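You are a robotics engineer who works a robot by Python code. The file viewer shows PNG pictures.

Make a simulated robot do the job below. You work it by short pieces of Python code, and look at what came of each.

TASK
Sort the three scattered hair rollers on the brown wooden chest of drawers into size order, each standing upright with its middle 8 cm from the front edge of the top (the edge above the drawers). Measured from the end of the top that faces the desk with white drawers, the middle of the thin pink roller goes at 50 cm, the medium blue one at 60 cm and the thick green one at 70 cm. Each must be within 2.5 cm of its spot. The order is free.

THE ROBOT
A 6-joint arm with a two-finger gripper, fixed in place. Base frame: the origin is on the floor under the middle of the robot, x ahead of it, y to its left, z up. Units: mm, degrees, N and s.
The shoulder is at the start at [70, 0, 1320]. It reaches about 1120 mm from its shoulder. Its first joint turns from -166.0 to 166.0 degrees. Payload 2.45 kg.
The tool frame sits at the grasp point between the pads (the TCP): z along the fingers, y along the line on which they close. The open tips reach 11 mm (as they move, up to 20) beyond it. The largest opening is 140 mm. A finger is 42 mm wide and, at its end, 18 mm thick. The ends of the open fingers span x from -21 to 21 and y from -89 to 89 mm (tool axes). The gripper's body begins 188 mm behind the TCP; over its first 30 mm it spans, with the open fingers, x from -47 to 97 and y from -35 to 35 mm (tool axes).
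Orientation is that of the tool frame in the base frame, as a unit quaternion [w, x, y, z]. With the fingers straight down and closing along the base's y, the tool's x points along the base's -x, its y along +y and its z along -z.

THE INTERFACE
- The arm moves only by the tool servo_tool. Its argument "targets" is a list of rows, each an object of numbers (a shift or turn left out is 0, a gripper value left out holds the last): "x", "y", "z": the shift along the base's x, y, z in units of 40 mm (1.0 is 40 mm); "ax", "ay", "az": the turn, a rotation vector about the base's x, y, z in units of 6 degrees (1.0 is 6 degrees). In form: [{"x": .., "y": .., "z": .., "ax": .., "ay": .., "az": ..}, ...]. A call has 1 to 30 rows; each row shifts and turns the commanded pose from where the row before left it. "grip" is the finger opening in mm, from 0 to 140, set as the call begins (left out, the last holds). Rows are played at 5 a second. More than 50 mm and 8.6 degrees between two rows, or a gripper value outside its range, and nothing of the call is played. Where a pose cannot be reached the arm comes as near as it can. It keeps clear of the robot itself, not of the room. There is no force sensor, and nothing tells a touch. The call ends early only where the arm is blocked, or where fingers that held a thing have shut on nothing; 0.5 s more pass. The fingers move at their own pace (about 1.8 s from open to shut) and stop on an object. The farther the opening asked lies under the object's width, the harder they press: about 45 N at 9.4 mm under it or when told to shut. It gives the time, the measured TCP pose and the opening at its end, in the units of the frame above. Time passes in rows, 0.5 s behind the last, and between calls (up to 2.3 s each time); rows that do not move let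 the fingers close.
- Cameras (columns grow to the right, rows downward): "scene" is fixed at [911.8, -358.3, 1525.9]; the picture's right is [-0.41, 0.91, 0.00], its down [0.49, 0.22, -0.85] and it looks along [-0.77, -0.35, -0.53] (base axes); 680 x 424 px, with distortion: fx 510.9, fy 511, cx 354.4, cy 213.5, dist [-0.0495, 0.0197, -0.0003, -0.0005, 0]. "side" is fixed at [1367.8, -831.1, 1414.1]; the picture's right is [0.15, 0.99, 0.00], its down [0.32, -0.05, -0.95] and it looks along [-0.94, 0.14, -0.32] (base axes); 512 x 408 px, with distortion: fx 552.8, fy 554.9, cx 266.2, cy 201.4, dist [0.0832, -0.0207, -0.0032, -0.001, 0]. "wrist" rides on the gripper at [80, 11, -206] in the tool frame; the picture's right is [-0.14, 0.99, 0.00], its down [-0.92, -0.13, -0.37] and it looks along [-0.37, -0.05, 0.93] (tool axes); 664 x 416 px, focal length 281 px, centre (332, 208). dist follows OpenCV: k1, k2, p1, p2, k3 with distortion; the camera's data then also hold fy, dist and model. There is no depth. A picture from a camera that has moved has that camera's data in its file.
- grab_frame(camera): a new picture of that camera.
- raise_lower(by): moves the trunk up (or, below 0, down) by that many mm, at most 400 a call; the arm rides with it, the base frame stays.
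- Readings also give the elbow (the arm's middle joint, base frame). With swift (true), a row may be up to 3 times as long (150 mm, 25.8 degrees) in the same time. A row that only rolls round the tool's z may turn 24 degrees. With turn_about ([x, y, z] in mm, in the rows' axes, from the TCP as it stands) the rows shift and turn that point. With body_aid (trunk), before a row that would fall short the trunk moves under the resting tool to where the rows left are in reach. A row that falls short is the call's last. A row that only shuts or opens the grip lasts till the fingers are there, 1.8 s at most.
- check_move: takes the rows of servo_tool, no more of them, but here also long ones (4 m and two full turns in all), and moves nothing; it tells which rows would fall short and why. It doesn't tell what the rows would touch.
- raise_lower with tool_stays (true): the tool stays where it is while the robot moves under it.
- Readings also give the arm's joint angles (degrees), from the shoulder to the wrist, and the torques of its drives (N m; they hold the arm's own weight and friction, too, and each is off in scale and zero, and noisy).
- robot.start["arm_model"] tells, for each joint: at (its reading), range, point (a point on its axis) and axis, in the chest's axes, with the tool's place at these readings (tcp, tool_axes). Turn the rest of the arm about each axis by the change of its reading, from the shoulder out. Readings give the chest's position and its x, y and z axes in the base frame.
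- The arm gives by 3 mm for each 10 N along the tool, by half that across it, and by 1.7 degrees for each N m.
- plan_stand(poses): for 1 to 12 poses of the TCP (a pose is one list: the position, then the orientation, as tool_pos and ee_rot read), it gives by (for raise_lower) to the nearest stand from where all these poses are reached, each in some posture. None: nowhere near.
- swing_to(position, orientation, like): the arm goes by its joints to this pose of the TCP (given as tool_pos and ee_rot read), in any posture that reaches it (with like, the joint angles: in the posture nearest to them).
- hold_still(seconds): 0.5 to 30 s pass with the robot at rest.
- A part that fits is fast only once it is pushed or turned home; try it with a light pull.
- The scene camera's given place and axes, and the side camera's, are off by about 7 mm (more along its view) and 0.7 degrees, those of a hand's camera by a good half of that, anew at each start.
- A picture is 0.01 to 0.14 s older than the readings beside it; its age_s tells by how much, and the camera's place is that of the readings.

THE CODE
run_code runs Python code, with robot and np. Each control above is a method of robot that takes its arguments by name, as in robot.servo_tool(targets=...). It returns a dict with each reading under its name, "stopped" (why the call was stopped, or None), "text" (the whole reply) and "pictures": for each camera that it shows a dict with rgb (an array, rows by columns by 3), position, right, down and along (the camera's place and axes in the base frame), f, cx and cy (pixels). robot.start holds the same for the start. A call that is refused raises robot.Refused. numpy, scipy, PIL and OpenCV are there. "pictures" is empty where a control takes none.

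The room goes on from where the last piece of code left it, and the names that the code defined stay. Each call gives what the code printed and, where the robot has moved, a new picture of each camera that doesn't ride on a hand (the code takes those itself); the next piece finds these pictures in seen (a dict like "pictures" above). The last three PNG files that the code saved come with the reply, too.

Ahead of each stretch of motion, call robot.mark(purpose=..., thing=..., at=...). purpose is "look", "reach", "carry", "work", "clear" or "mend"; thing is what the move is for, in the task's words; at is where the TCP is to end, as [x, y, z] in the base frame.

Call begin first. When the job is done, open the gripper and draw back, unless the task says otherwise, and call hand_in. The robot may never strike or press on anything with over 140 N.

Request:
begin()

```text
The code runs in /workdir/runs/start0.
time: 0.0
tool_pos: [-183.6, -425.4, 1240.8]
ee_rot: [0.0, 0.0, 1.0, 0.0]
finger_gap: 140.0
joint angles: [120.8, 14.2, 0.0, 105.0, 0.0, 60.8, -120.8]
joint torques: [-0.06, -19.83, -0.09, -12.34, -0.02, 0.03, -0.01]
elbow: [-4.8, -119.6, 1715.5]
trunk travel left (down, up): [-130.0, 100.0]
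chest position: [40.8, -0.8, 1320.9]
chest axes: [[1.0, 0.0004, 0.0], [-0.0004, 1.0, 0.0], [0.0, 0.0, 1.0]]
at 0 s; pictures: scene, side
```

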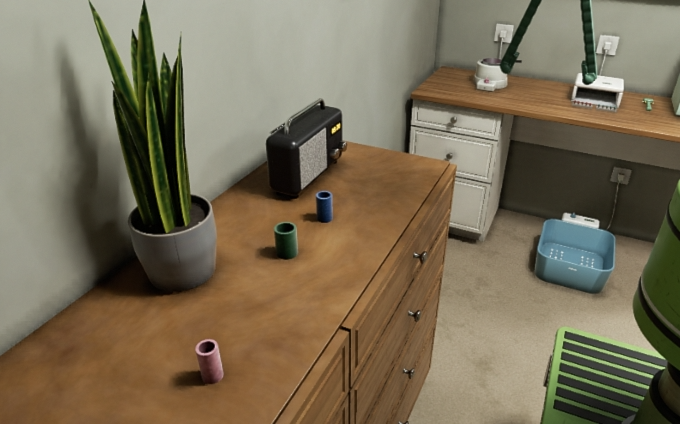

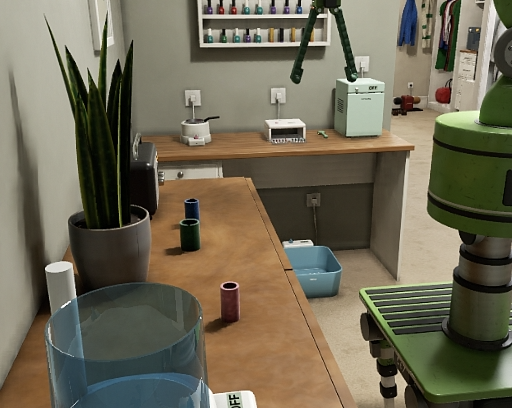

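```python
import numpy as np, cv2, json
from PIL import Image
print(robot.start.keys())
for k,v in robot.start.items():
    if k!='pictures': print(k, v)
for c,p in robot.start['pictures'].items():
    print(c,{k:v for k,v in p.items() if k!='rgb'})
r=robot.grab_frame(camera='wrist')
print(r['text'])
pw=r['pictures']['wrist']
print({k:v for k,v in pw.items() if k!='rgb'})
Image.fromarray(pw['rgb']).resize((1328,832),Image.LANCZOS).save('w.png')
P0=robot.start['pictures']
Image.fromarray(P0['scene']['rgb']).resize((1700,1060),Image.LANCZOS).save('sc.png')
Image.fromarray(P0['side']['rgb']).resize((1536,1224),Image.LANCZOS).save('si.png')
```

```text
dict_keys(['stopped', 'text', 'time', 'tool_pos', 'ee_rot', 'finger_gap', 'joint angles', 'joint torques', 'elbow', 'trunk travel left (down, up)', 'chest position', 'chest axes', 'pictures', 'arm_model'])
stopped None
text time: 0.0
tool_pos: [-183.6, -425.4, 1240.8]
ee_rot: [0.0, 0.0, 1.0, 0.0]
finger_gap: 140.0
joint angles: [120.8, 14.2, 0.0, 105.0, 0.0, 60.8, -120.8]
joint torques: [-0.06, -19.83, -0.09, -12.34, -0.02, 0.03, -0.01]
elbow: [-4.8, -119.6, 1715.5]
trunk travel left (down, up): [-130.0, 100.0]
chest position: [40.8, -0.8, 1320.9]
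chest axes: [[1.0, 0.0004, 0.0], [-0.0004, 1.0, 0.0], [0.0, 0.0, 1.0]]
time 0.0
tool_pos [-183.6, -425.4, 1240.8]
ee_rot [0.0, 0.0, 1.0, 0.0]
finger_gap 140.0
joint angles [120.8, 14.2, 0.0, 105.0, 0.0, 60.8, -120.8]
joint torques [-0.06, -19.83, -0.09, -12.34, -0.02, 0.03, -0.01]
elbow [-4.8, -119.6, 1715.5]
trunk travel left (down, up) [-130.0, 100.0]
chest position [40.8, -0.8, 1320.9]
chest axes [[1.0, 0.0004, 0.0], [-0.0004, 1.0, 0.0], [0.0, 0.0, 1.0]]
arm_model {'at': [120.79, 14.19, 0.0, 105.05, 0.0, 60.76, -120.81], 'range': [[-164.0, 164.0], [-84.0, 118.0], [0.0, 0.0], [2.0, 147.0], [-164.0, 164.0], [-115.0, 115.0], [-172.0, 172.0]], 'point': [[30.0, 0.0, -175.0], [30.0, 0.0, 0.0], [14.3, -26.3, 121.0], [-42.1, -120.9, 393.5], [-107.0, -229.9, 368.4], [-223.6, -425.6, 240.9], [-223.6, -425.6, 170.9]], 'axis': [[0.0, 0.0, -1.0], [0.859, -0.5119, 0.0], [0.0, 0.0, 0.0], [0.859, -0.5119, 0.0], [-0.4467, -0.7496, -0.4884], [0.859, -0.5119, 0.0], [0.0, 0.0, -1.0]], 'slides': [False, False, False, False, False, False, False], 'tcp': [-223.6, -425.6, -79.1], 'tool_axes': [[-1.0, -0.0004, 0.0], [-0.0004, 1.0, 0.0], [0.0, 0.0, -1.0]]}
scene {'position': array([ 911.8, -358.3, 1525.9]), 'right': array([-0.4107,  0.9118,  0.    ]), 'down': array([ 0.4858,  0.2188, -0.8463]), 'along': array([-0.7716, -0.3475, -0.5328]), 'f': 510.9, 'cx': 354.4, 'cy': 213.5, 'fy': 511.0, 'dist': array([-0.0495,  0.0197, -0.0003, -0.0005,  0.    ]), 'model': 'radial', 'age_s': 0.021}
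wrist {'position': array([-263.5, -415.1, 1447.5]), 'right': array([1.357e-01, 9.907e-01, 3.000e-04]), 'down': array([ 0.9213, -0.1263,  0.3679]), 'along': array([ 0.3646, -0.0497, -0.9298]), 'f': 280.9, 'cx': 332.0, 'cy': 208.0, 'age_s': 0.045}
side {'position': array([1367.8, -831.1, 1414.1]), 'right': array([0.1508, 0.9886, 0.    ]), 'down': array([ 0.3159, -0.0482, -0.9476]), 'along': array([-0.9367,  0.1429, -0.3195]), 'f': 552.8, 'cx': 266.2, 'cy': 201.4, 'fy': 554.9, 'dist': array([ 0.0832, -0.0207, -0.0032, -0.001 ,  0.    ]), 'model': 'radial', 'age_s': 0.044}
taken
{'position': array([-263.5, -415.1, 1447.5]), 'right': array([1.357e-01, 9.907e-01, 3.000e-04]), 'down': array([ 0.9213, -0.1263,  0.3679]), 'along': array([ 0.3646, -0.0497, -0.9298]), 'f': 280.9, 'cx': 332.0, 'cy': 208.0, 'age_s': 0.045}
at 0 s; pictures: w.png, sc.png, si.png
```

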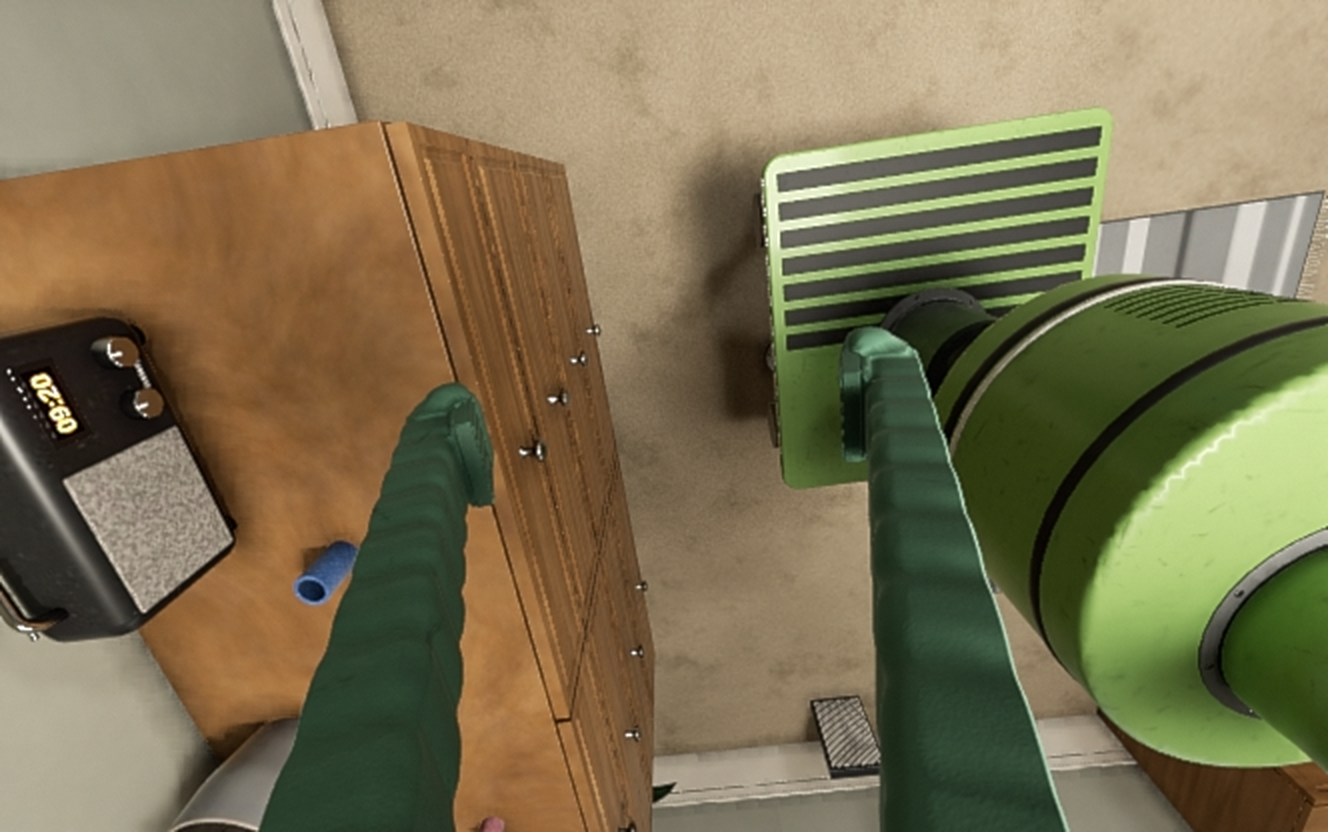

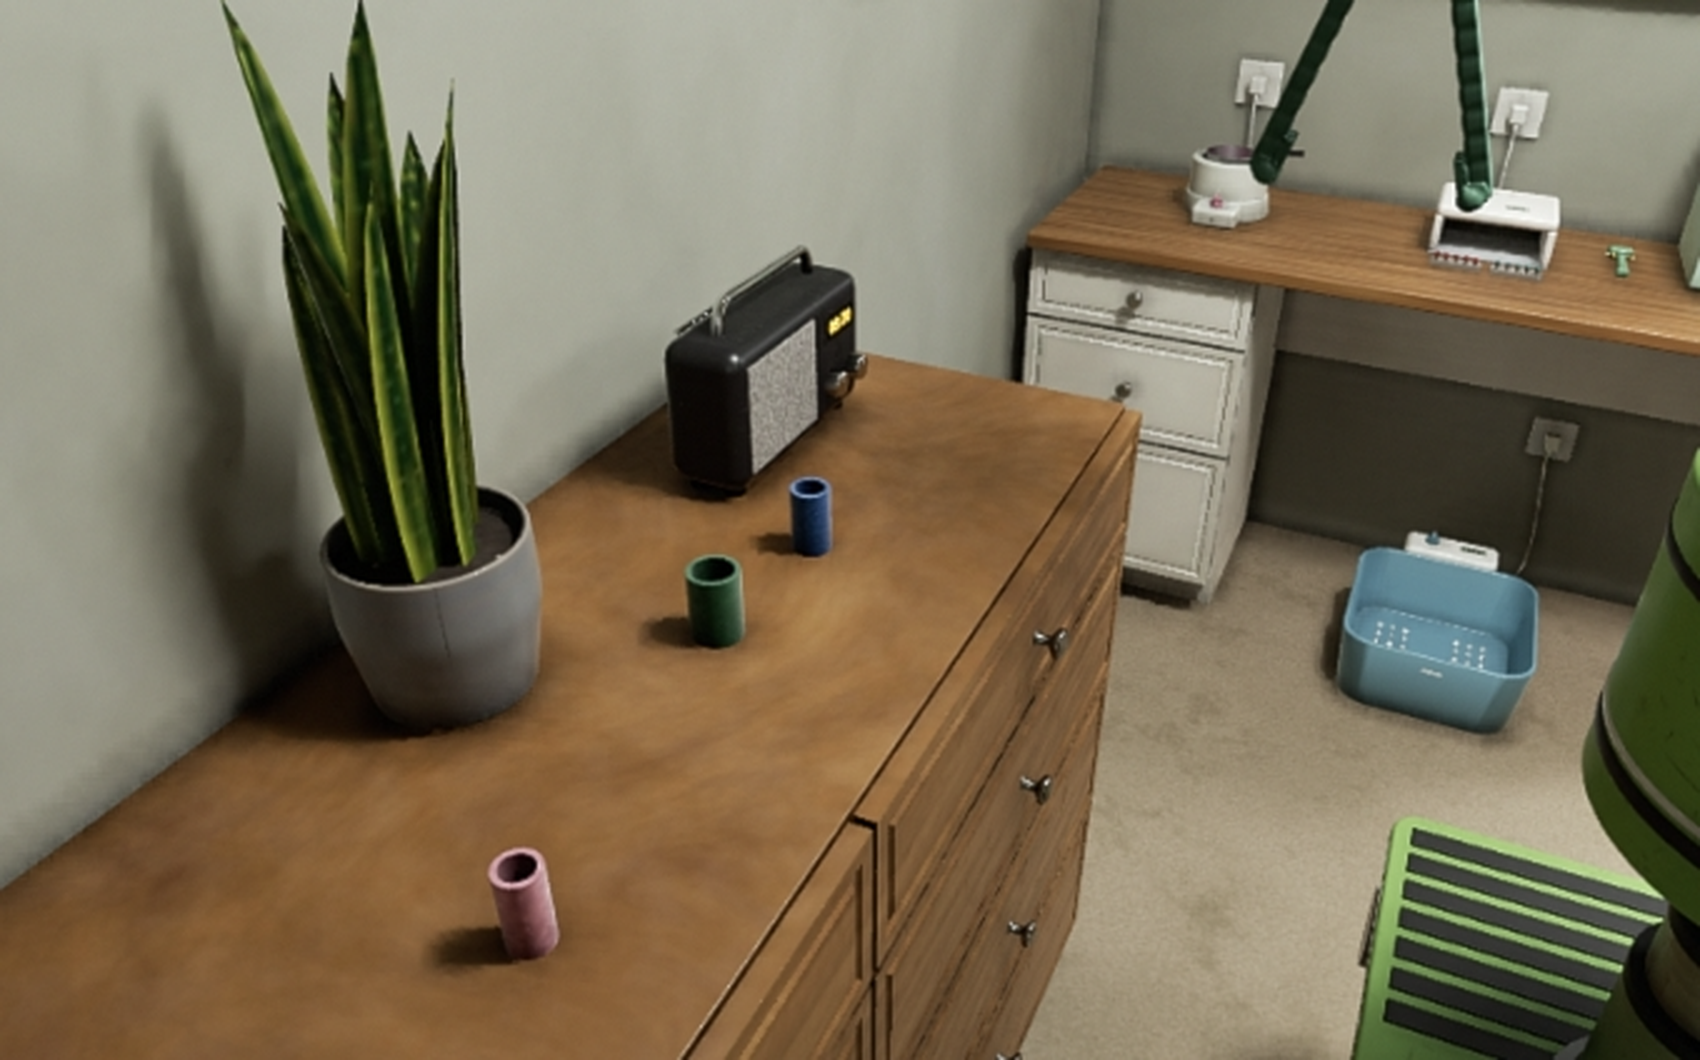

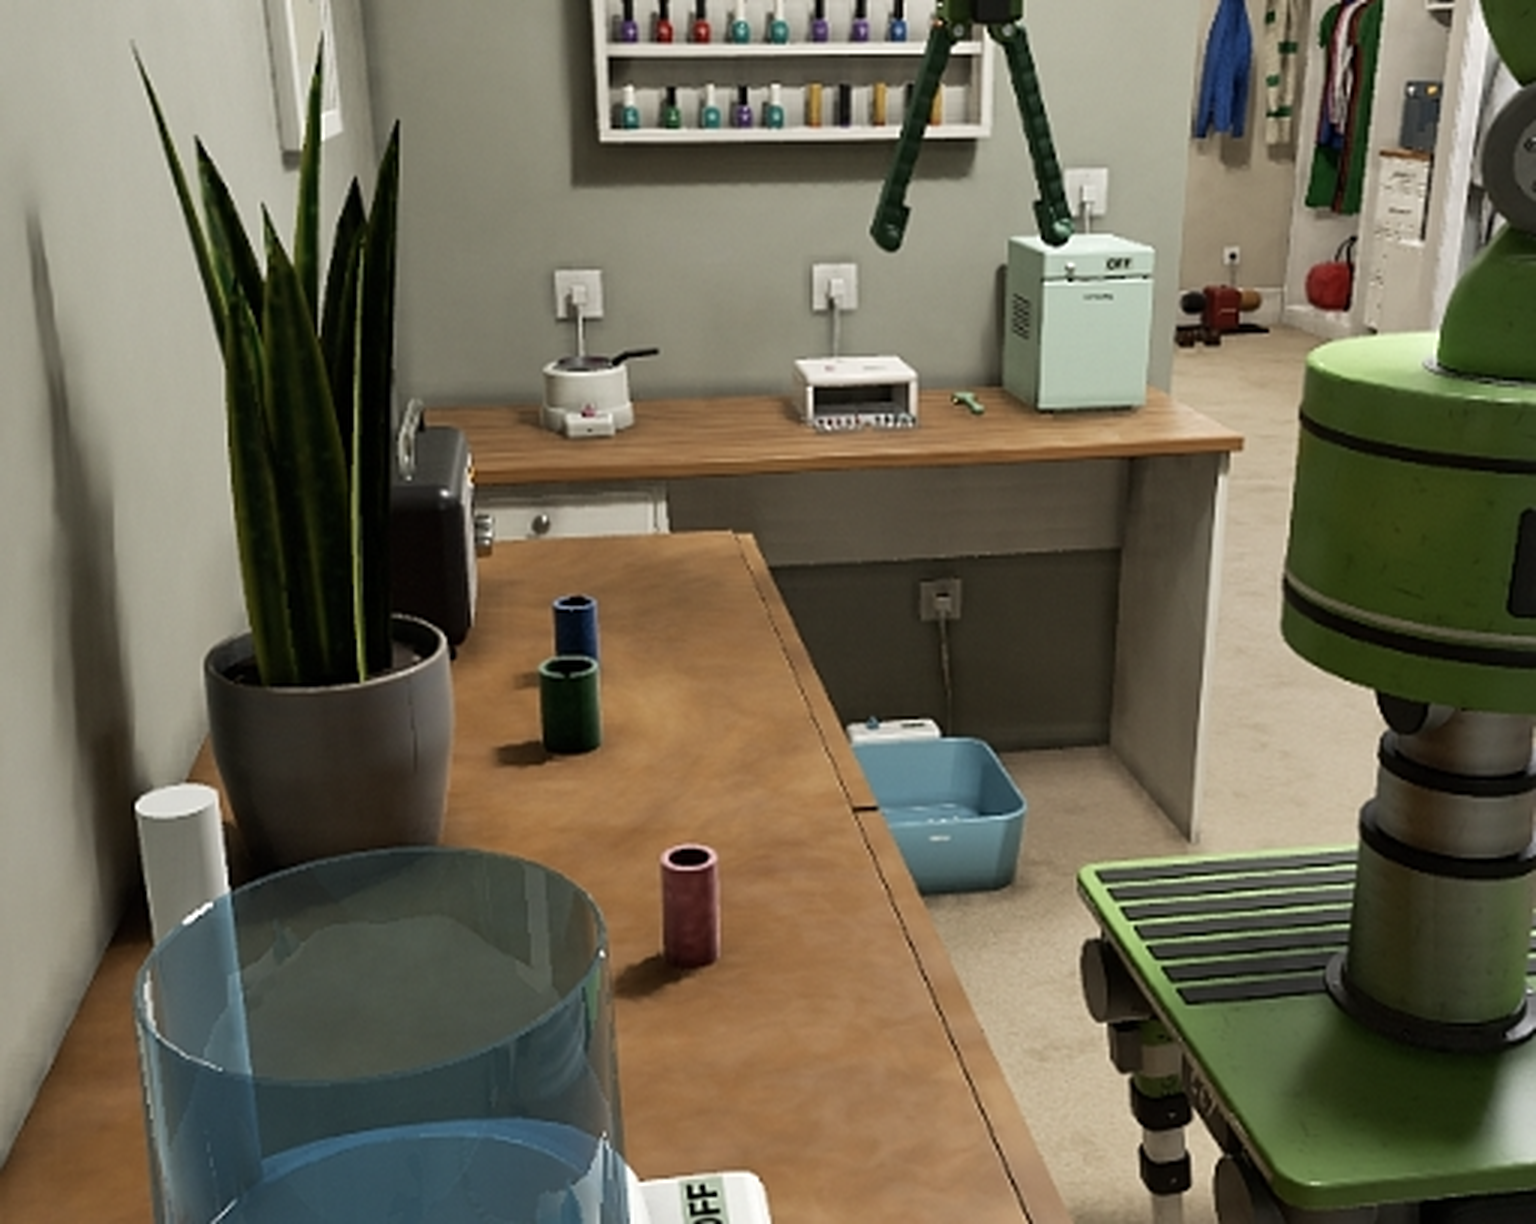

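```python
from PIL import ImageDraw
W0=pw
def K_of(p): return np.array([[p['f'],0,p['cx']],[0,p.get('fy',p['f']),p['cy']],[0,0,1.]])
def R_of(p):
    R=np.array([p['right'],p['down'],p['along']],float)
    u,s,vt=np.linalg.svd(R); return u@vt
def ray(p,uv):
    d=p.get('dist',np.zeros(5))
    n=cv2.undistortPoints(np.array([[uv]],float),K_of(p),np.array(d,float))[0,0]
    v=R_of(p).T@np.array([n[0],n[1],1]); return np.array(p['position'],float),v/np.linalg.norm(v)
def proj(p,X):
    X=np.atleast_2d(np.array(X,float)); Xc=(X-np.array(p['position']))@R_of(p).T
    uv,_=cv2.projectPoints(Xc,np.zeros(3),np.zeros(3),K_of(p),np.array(p.get('dist',np.zeros(5)),float)); return uv[:,0]
def tri(obs):
    A=np.zeros((3,3));b=np.zeros(3);rs=[ray(p,uv) for p,uv in obs]
    for o,d in rs:
        M=np.eye(3)-np.outer(d,d);A+=M;b+=M@o
    X=np.linalg.solve(A,b)
    return X,[round(float(np.linalg.norm(np.cross(X-o,d))),1) for o,d in rs]
def onz(p,uv,z):
    o,d=ray(p,uv); return o+d*(z-o[2])/d[2]
def crop(p,c,h=24,s=10,pts=None,gain=1.0):
    x0,y0=int(c[0]-h),int(c[1]-h)
    rgb=p['rgb']
    if gain!=1: rgb=(255*(rgb/255.)**(1/gain)).astype(np.uint8)
    im=Image.fromarray(rgb).crop((x0,y0,x0+2*h,y0+2*h)).resize((2*h*s,2*h*s),Image.BICUBIC)
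    d=ImageDraw.Draw(im)
    for x in range(x0,x0+2*h):
        if x%10==0:
            d.line([((x-x0+.5)*s,0),((x-x0+.5)*s,8)],fill='yellow'); d.text(((x-x0+.5)*s+2,8),str(x),fill='yellow')
    for y in range(y0,y0+2*h):
        if y%10==0:
            d.line([(0,(y-y0+.5)*s),(8,(y-y0+.5)*s)],fill='yellow'); d.text((10,(y-y0+.5)*s-4),str(y),fill='yellow')
    for x in range(x0,x0+2*h):
        for y in range(y0,y0+2*h):
            if x%10==0 and y%10==0:
                X,Y=(x-x0+.5)*s,(y-y0+.5)*s; d.ellipse([X-1,Y-1,X+1,Y+1],fill='yellow')
    if pts is not None:
        for u,v in pts:
            X,Y=(u-x0+.5)*s,(v-y0+.5)*s; d.ellipse([X-1,Y-1,X+1,Y+1],fill='cyan')
    return im
def sheet(ims,n,name):
    w,h=ims[0].size; S=Image.new('RGB',(w*n,h*((len(ims)+n-1)//n)))
    for i,im in enumerate(ims): S.paste(im,((i%n)*w,(i//n)*h))
    S.save(name)
sc,si=P0['scene'],P0['side']
sheet([crop(sc,c) for c in [(209,361),(286,240),(324,206),(450,168),(345,328),(420,256)]],3,'a.png')
sheet([crop(si,c) for c in [(230,301),(190,234),(191,212),(246,180),(288,269),(296,72)]],3,'b.png')
sheet([crop(W0,c) for c in [(162,286),(196,66),(282,360),(266,226),(246,405)]],3,'c.png')
```

```text
at 0 s; pictures: a.png, b.png, c.png
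```

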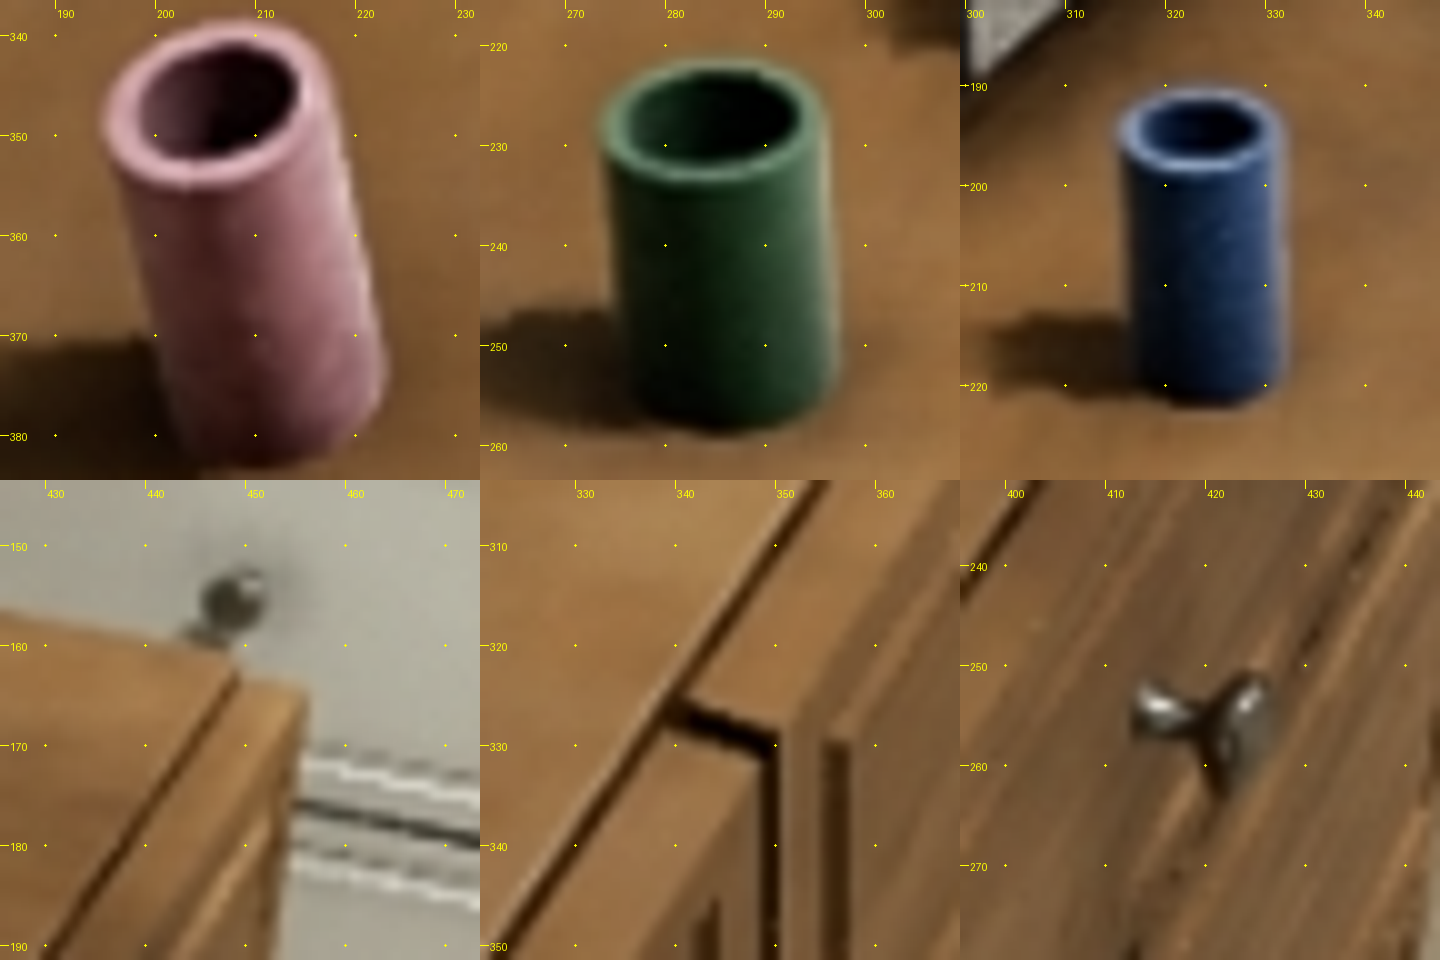

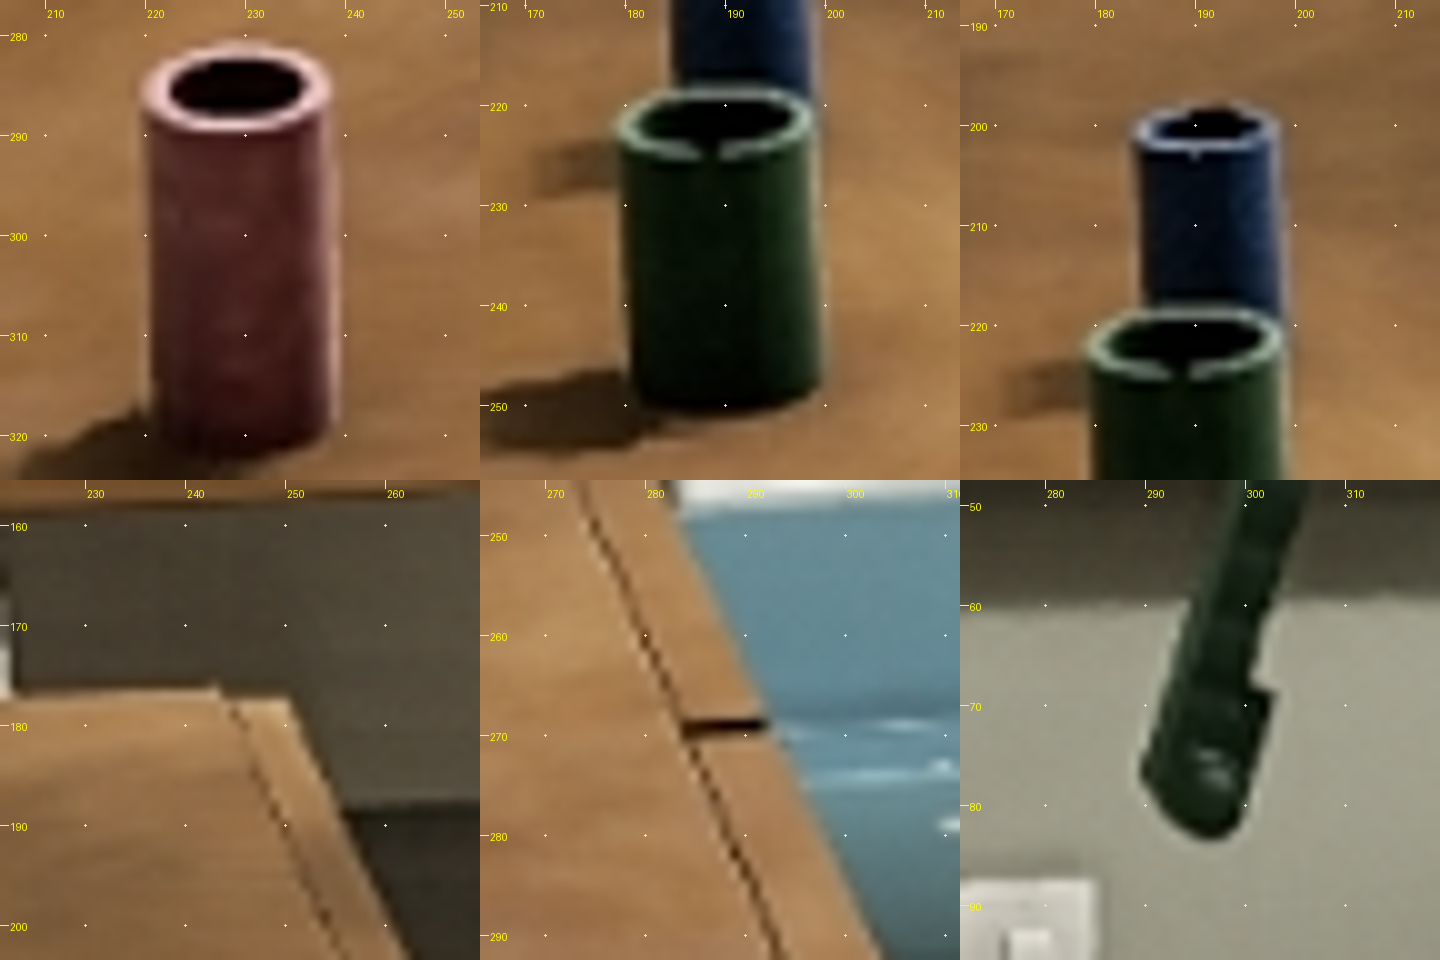

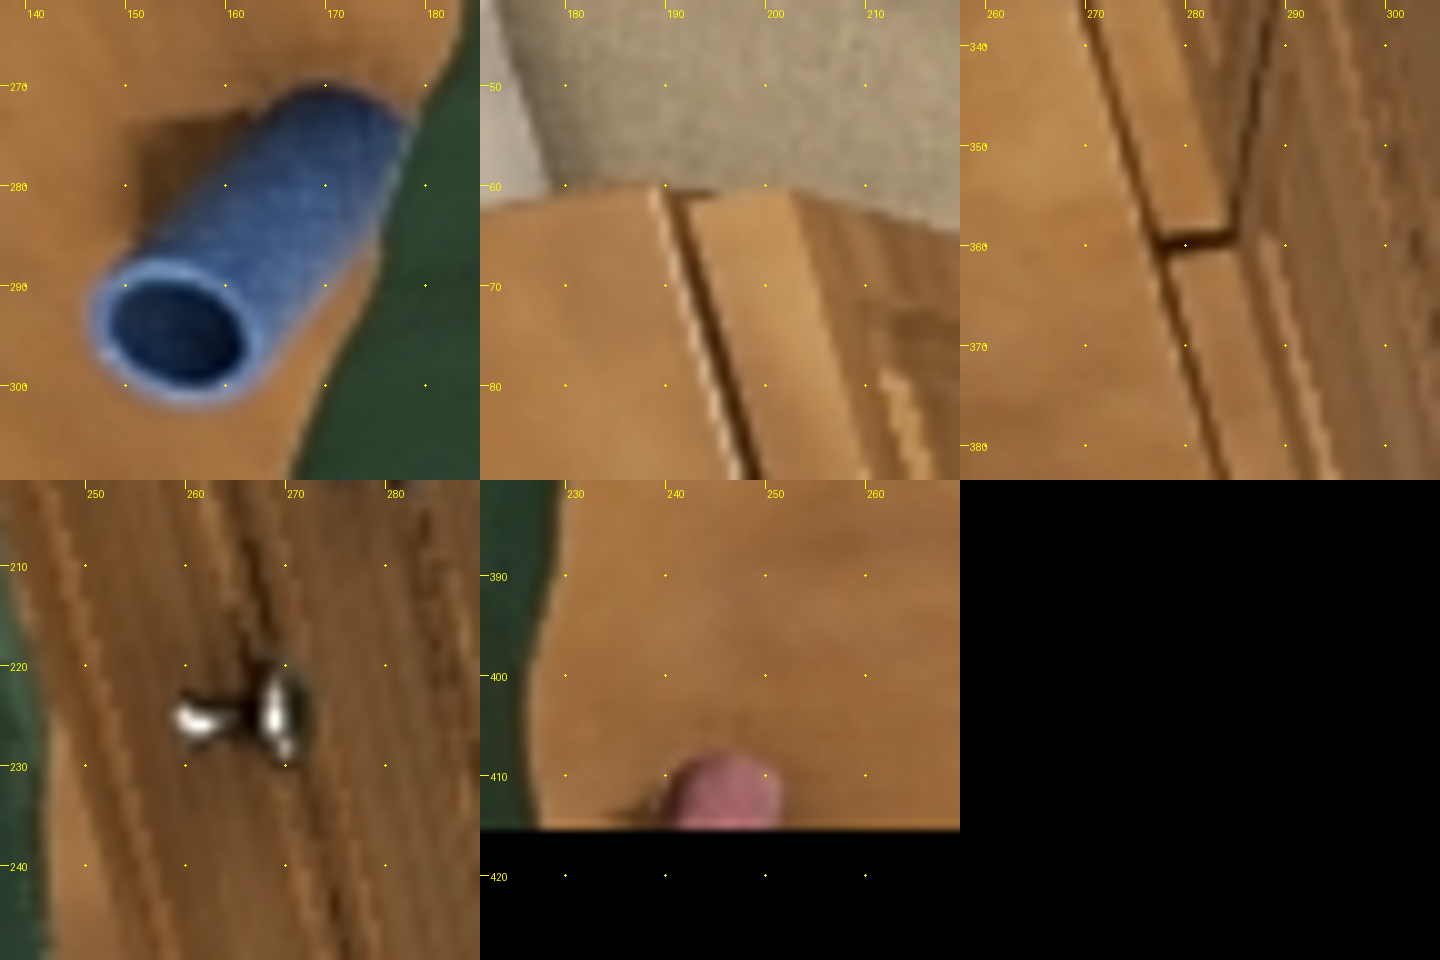

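```python
OBS={
'pink':[(sc,(206.3,346.7)),(si,(229.2,285.2))],
'green':[(sc,(284.9,227.4)),(si,(189.0,221.7))],
'blue':[(sc,(323.6,194.4)),(si,(191.0,200.3)),(W0,(155.3,294.7))],
'corner':[(sc,(448.7,161.2)),(si,(243.3,175.8)),(W0,(189.3,59.8))],
'dcorner':[(sc,(456.2,164.4)),(si,(250.4,177.4)),(W0,(202.3,60.7))],
'gapout':[(sc,(349.5,330.0)),(si,(292.2,268.8)),(W0,(284.8,359.2))],
'gapin':[(sc,(339.5,326.6)),(si,(283.6,269.4)),(W0,(277.3,360.2))],
'knob':[(sc,(423.2,257.0)),(W0,(269.5,225.0))],
}
for k,o in OBS.items():
    X,e=tri(o); print(k,X.round(1),e)
    if len(o)==3:
        for i,j in [(0,1),(0,2),(1,2)]: print('    ',i,j,tri([o[i],o[j]])[0].round(1))
tp=np.array(robot.start['tool_pos'])
for p in (sc,si,W0):
    print(proj(p,[tp+[0,-79,-11],tp+[0,79,-11],tp]))
```

```text
pink [ 529.7 -764.2  979.9] [3.4, 3.4]
green [ 210.8 -824.5  976.4] [5.0, 5.0]
blue [  60.3 -818.9  976.3] [8.5, 3.9, 5.4]
     0 1 [  62.6 -816.2  975.7]
     0 2 [  61.1 -820.   973. ]
     1 2 [  58.4 -820.3  980.7]
corner [-352.4 -643.9  909.7] [11.2, 8.5, 4.1]
     0 1 [-332.1 -641.3  916.3]
     0 2 [-356.3 -647.4  897.7]
     1 2 [-353.1 -643.9  918.4]
dcorner [-348.6 -622.1  905.6] [10.8, 7.5, 5.7]
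     0 1 [-329.7 -619.   911.5]
     0 2 [-352.4 -625.7  894.5]
     1 2 [-349.1 -622.8  913.9]
gapout [ 350.4 -620.9  912.5] [5.6, 4.9, 2.4]
     0 1 [ 355.9 -619.4  916.5]
     0 2 [ 352.5 -621.6  908.2]
     1 2 [ 345.3 -621.1  915.6]
gapin [ 350.5 -639.7  912.9] [5.7, 4.6, 3.3]
     0 1 [ 356.1 -637.6  916.7]
     0 2 [ 352.4 -640.8  908.8]
     1 2 [ 345.8 -640.1  916. ]
knob [   2.6 -600.6  827. ] [4.2, 4.2]
[[506.59044658  62.70231241]
 [586.90136704  72.60294863]
 [546.84418158  62.09841395]]
[[297.90193693  82.8165818 ]
 [352.45458084  81.59966387]
 [325.49204074  78.20826012]]
[[239.52484969 213.69631992]
 [429.07892018 189.32368219]
 [332.73534069 206.55108432]]
at 0 s; pictures: none, as the robot has not moved
```

```python
from scipy.spatial.transform import Rotation as Rot, Slerp
def s2(u,v): return ((u+.5)/2.5-.5,(v+.5)/2.5-.5)
def s3(u,v): return ((u+.5)/3-.5,(v+.5)/3-.5)
for a,b in [((453,80),(398,120)),((410,132),(357,177)),((360,-5),(322,35)),((333,72),(196,136)),((428,537),(326,655))]:
    X,e=tri([(sc,s2(*a)),(si,s3(*b))]);print('plant',X.round(),e)
print('radio grille low',tri([(sc,s2(753,474)),(W0,(116.5,270))]))
print('radio grille top',tri([(sc,s2(749,368)),(W0,(71.5,306))]))
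print('radio grille top2',tri([(sc,s2(815,320)),(W0,(32,240))]))
def Rtool(az,tilt):
    a=np.radians(az);t=np.radians(tilt)
    r=np.array([np.cos(a),np.sin(a),0]);up=np.array([0,0,1.])
    z=r*np.sin(t)-up*np.cos(t); x=-r*np.cos(t)-up*np.sin(t); y=np.cross(z,x)
    return Rot.from_matrix(np.array([x,y,z]).T)
def q_of(R): q=R.as_quat(); return [q[3],q[0],q[1],q[2]]
def R_q(q): return Rot.from_quat([q[1],q[2],q[3],q[0]])
def row(p0,R0,p1,R1):
    d=(np.array(p1)-p0)/40; w=np.degrees((R1*R0.inv()).as_rotvec())/6
    return dict(zip(['x','y','z','ax','ay','az'],map(float,list(d)+list(w))))
cur_p=tp.copy();cur_R=R_q(robot.start['ee_rot'])
seq=[([60,-765,1050],-90),([60,-819,955],-90),([60,-819,1060],-90),([248,-722,1060],-80),([248,-722,955],-80),([211,-824,1060],-80),([211,-824,955],-80),([348,-722,955],-72),([530,-764,1060],-62),([530,-764,955],-62),([148,-722,1060],-85),([148,-722,955],-85)]
rows=[];p,R=cur_p,cur_R
for q,az in seq:
    R1=Rtool(az,30);rows.append(row(p,R,q,R1));p,R=np.array(q,float),R1
print(robot.check_move(targets=rows)['text'])
```

```text
plant [ 314. -908. 1362.] [5.6, 5.6]
plant [ 330. -933. 1332.] [4.6, 4.6]
plant [ 337. -944. 1409.] [4.2, 4.2]
plant [  292. -1026.  1352.] [4.8, 4.8]
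plant [ 344. -976. 1043.] [4.2, 4.2]
radio grille low (array([  11.24698173, -906.26156056,  940.28675541]), [6.7, 6.7])
radio grille top (array([  10.04930575, -904.23192228, 1050.320727  ]), [7.7, 7.7])
radio grille top2 (array([-119.76667389, -905.12014251, 1047.95421216]), [9.2, 9.2])
would fall short: row 12 (row 12: the arm can't take that pose from this posture; short by 18.0 mm and 0.0 degrees; another posture of the arm reaches the last pose; with body_aid the robot looks for a place from which the rows are in reach)
at 0 s; pictures: scene, side
```

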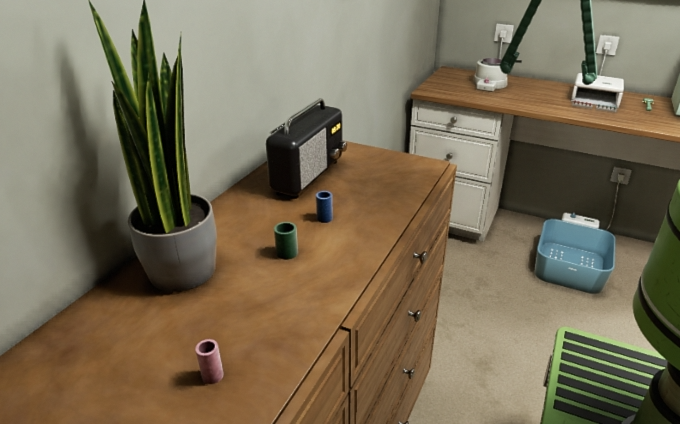

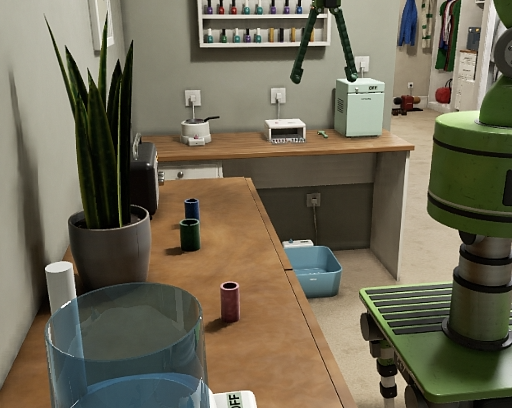

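```python
SH=np.array([70.,0.]);TILT=24
def Rrad(p,tilt=None): return Rtool(np.degrees(np.arctan2(p[1]-SH[1],p[0]-SH[0])),TILT if tilt is None else tilt)
rows=[];p,R=cur_p,cur_R
for q,az in seq:
    R1=Rrad(q);rows.append(row(p,R,q,R1));p,R=np.array(q,float),R1
chk=robot.check_move(targets=rows);print(chk['text'],[k for k in chk])
from math import comb
def bez(P,n=400):
    P=np.array(P,float);m=len(P)-1;t=np.linspace(0,1,n)[:,None]
    return sum(comb(m,i)*t**i*(1-t)**(m-i)*P[i] for i in range(m+1))
def plan(path,n,Rend=None):
    s=np.r_[0,np.cumsum(np.linalg.norm(np.diff(path,axis=0),axis=1))];s/=s[-1]
    u=np.linspace(0,1,n+1)[1:];e=0.5-0.5*np.cos(np.pi*u)
    pts=np.array([np.interp(e,s,path[:,k]) for k in range(3)]).T
    if Rend is None: Rs=[Rrad(q) for q in pts]
    else:
        sl=Slerp([0,1],Rot.concatenate([cur_R,Rend]));Rs=[sl(x) for x in np.clip(e,0,1)]
    rows=[];p,R=cur_p,cur_R
    for q,R1 in zip(pts,Rs): rows.append(row(p,R,q,R1));p,R=q,R1
    return rows,pts[-1],Rs[-1]
def run(pl,grip=None):
    global cur_p,cur_R,last
    rows,pe,Re=pl
    kw={} if grip is None else {'grip':grip}
    last=robot.servo_tool(targets=rows,**kw)
    print(last['text']);print('stopped',last['stopped'],'aim',pe.round(1),np.round(q_of(Re),4))
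    cur_p,cur_R=pe,Re
    if last['stopped']: cur_p,cur_R=np.array(last['tool_pos']),R_q(last['ee_rot'])
    return last
def stats(pl):
    r=np.array([list(x.values()) for x in pl[0]]);print('max step',(np.linalg.norm(r[:,:3],axis=1)*40).max().round(1),(np.linalg.norm(r[:,3:],axis=1)*6).max().round(1))
gb=np.array([60,-819,955.]);pre=gb-Rrad(gb).apply([0,0,1])*100
pl=plan(bez([cur_p,(cur_p+pre)/2+[30,0,50],pre]),20,Rrad(pre));stats(pl)
c2=robot.check_move(targets=pl[0]);print(c2['text'])
```

```text
every row is in reach ['stopped', 'text', 'every row is in reach', 'pictures']
max step 37.2 7.3
every row is in reach
at 0 s; pictures: scene, side
```

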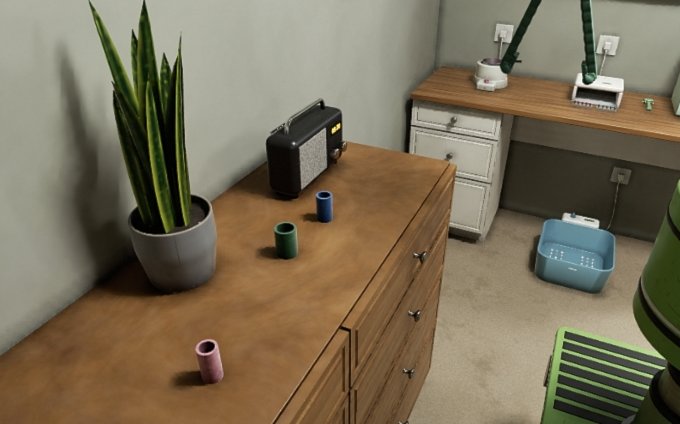

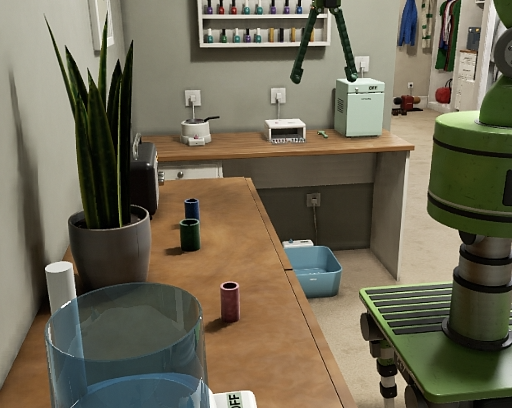

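```python
robot.mark(purpose='reach',thing='medium blue hair roller',at=gb.tolist())
r1=run(pl,grip=76)
def wrist(name='w.png'):
    p=robot.grab_frame(camera='wrist')['pictures']['wrist']
    Image.fromarray(p['rgb']).resize((1328,832),Image.LANCZOS).save(name);return p
W1=wrist()
print({k:v for k,v in W1.items() if k!='rgb'})
for k,o in OBS.items(): print(k,proj(W1,tri(o)[0]).round(1))
```

```text
time: 4.5
tool_pos: [60.4, -778.1, 1046.9]
ee_rot: [0.145, 0.694, 0.689, -0.147]
finger_gap: 76.2
joint angles: [90.7, 48.4, 0.0, 83.7, 0.1, 24.1, -0.4]
joint torques: [-0.22, -32.85, -0.11, -11.66, 0.05, -0.76, -0.05]
elbow: [67.4, -336.2, 1565.4]
joints allow a turn about the tool's z of: [170.0, -170.0]
trunk travel left (down, up): [-130.0, 100.0]
chest position: [40.8, -0.9, 1320.9]
chest axes: [[1.0, 0.0, 0.0], [0.0, 1.0, 0.0], [0.0, 0.0, 1.0]]
stopped None aim [  60.5 -778.3 1046.4] [ 0.1461  0.6959  0.6874 -0.1479]
{'position': array([  74.4, -622.7, 1200.9]), 'right': array([ 0.9898, -0.1316,  0.0541]), 'down': array([-0.1307, -0.691 ,  0.711 ]), 'along': array([-0.0561, -0.7108, -0.7012]), 'f': 280.9, 'cx': 332.0, 'cy': 208.0, 'age_s': 0.026}
pink [[890.6  62.8]]
green [[475.2 171.6]]
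blue [[331.8 187. ]]
corner [[-170.9   50.2]]
dcorner [[-198.   19.]]
gapout [[ 721.9 -159.1]]
gapin [[ 699.9 -116.1]]
knob [[226.4 -96.7]]
at 4 s; pictures: scene, side, w.png
```

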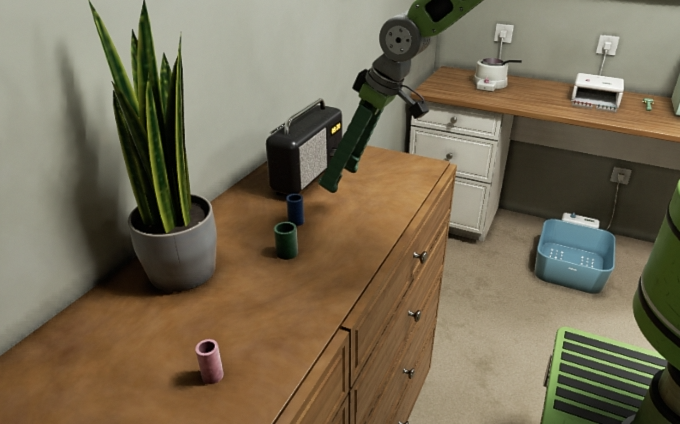

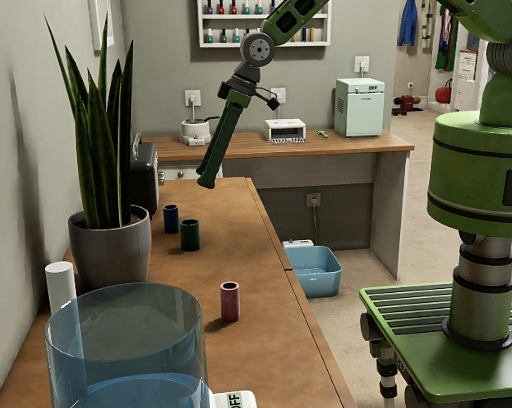

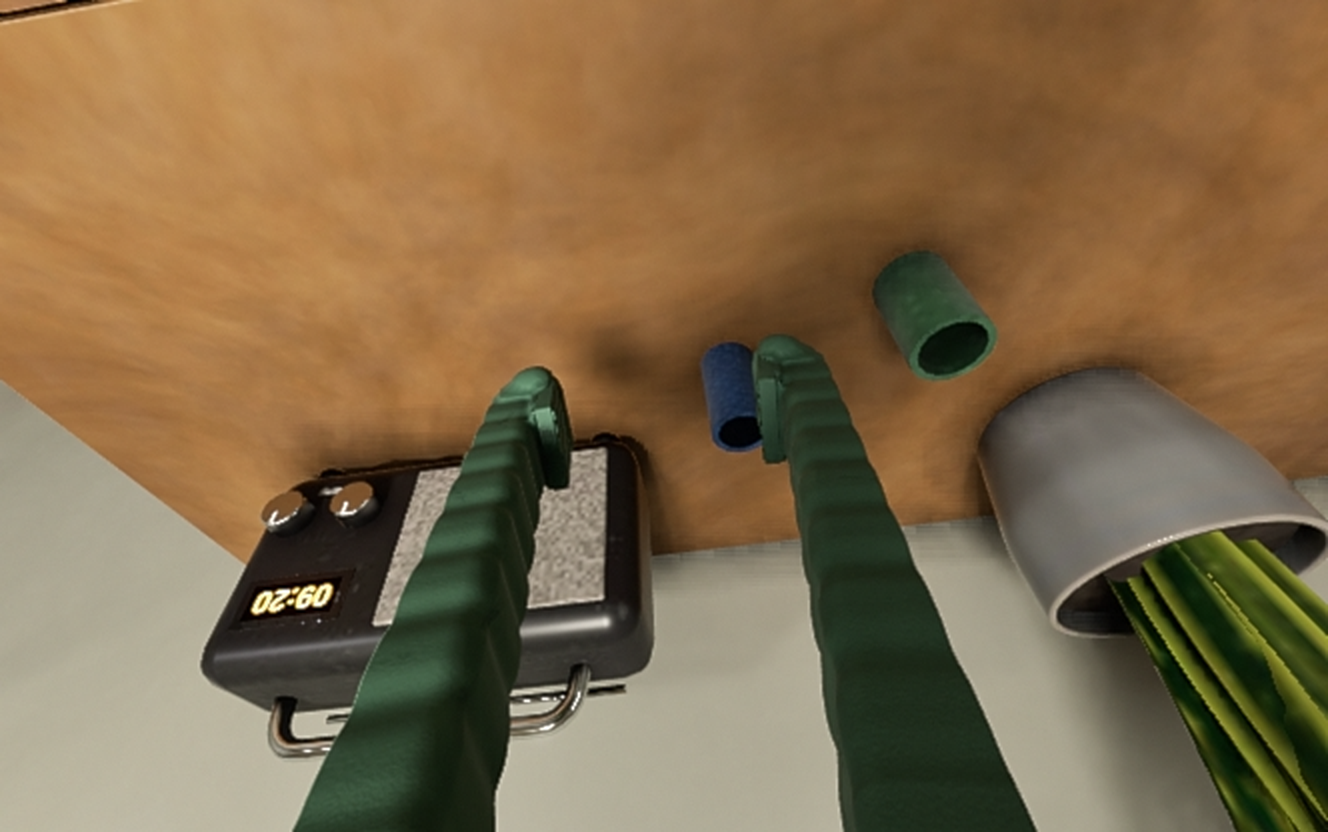

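```python
sc1=robot.grab_frame(camera='scene')['pictures']['scene'];si1=robot.grab_frame(camera='side')['pictures']['side']
W1b=robot.grab_frame(camera='wrist')['pictures']['wrist']
sheet([crop(sc1,(295,208),gain=1.3),crop(si1,(171,218),gain=1.3),crop(seen['scene'],(295,208),gain=1.3),crop(W1,(366,200),h=30,s=8,gain=1.3),crop(W1b,(366,200),h=30,s=8,gain=1.3),crop(W1b,(468,158),h=40,s=6,gain=1.3)],3,'a.png')
sheet([crop(W1,(300,230)),crop(W1,(300,300)),crop(W1,(190,310)),crop(W0,(114,268)),crop(W0,(72,302)),crop(W0,(36,242))],3,'b.png')
sheet([crop(sc,(302,186)),crop(sc,(302,148)),crop(sc,(324,130)),crop(sc,(324,166)),crop(W0,(88,214)),crop(W1,(210,236))],3,'c.png')
```

```text
at 4 s; pictures: a.png, b.png, c.png
```

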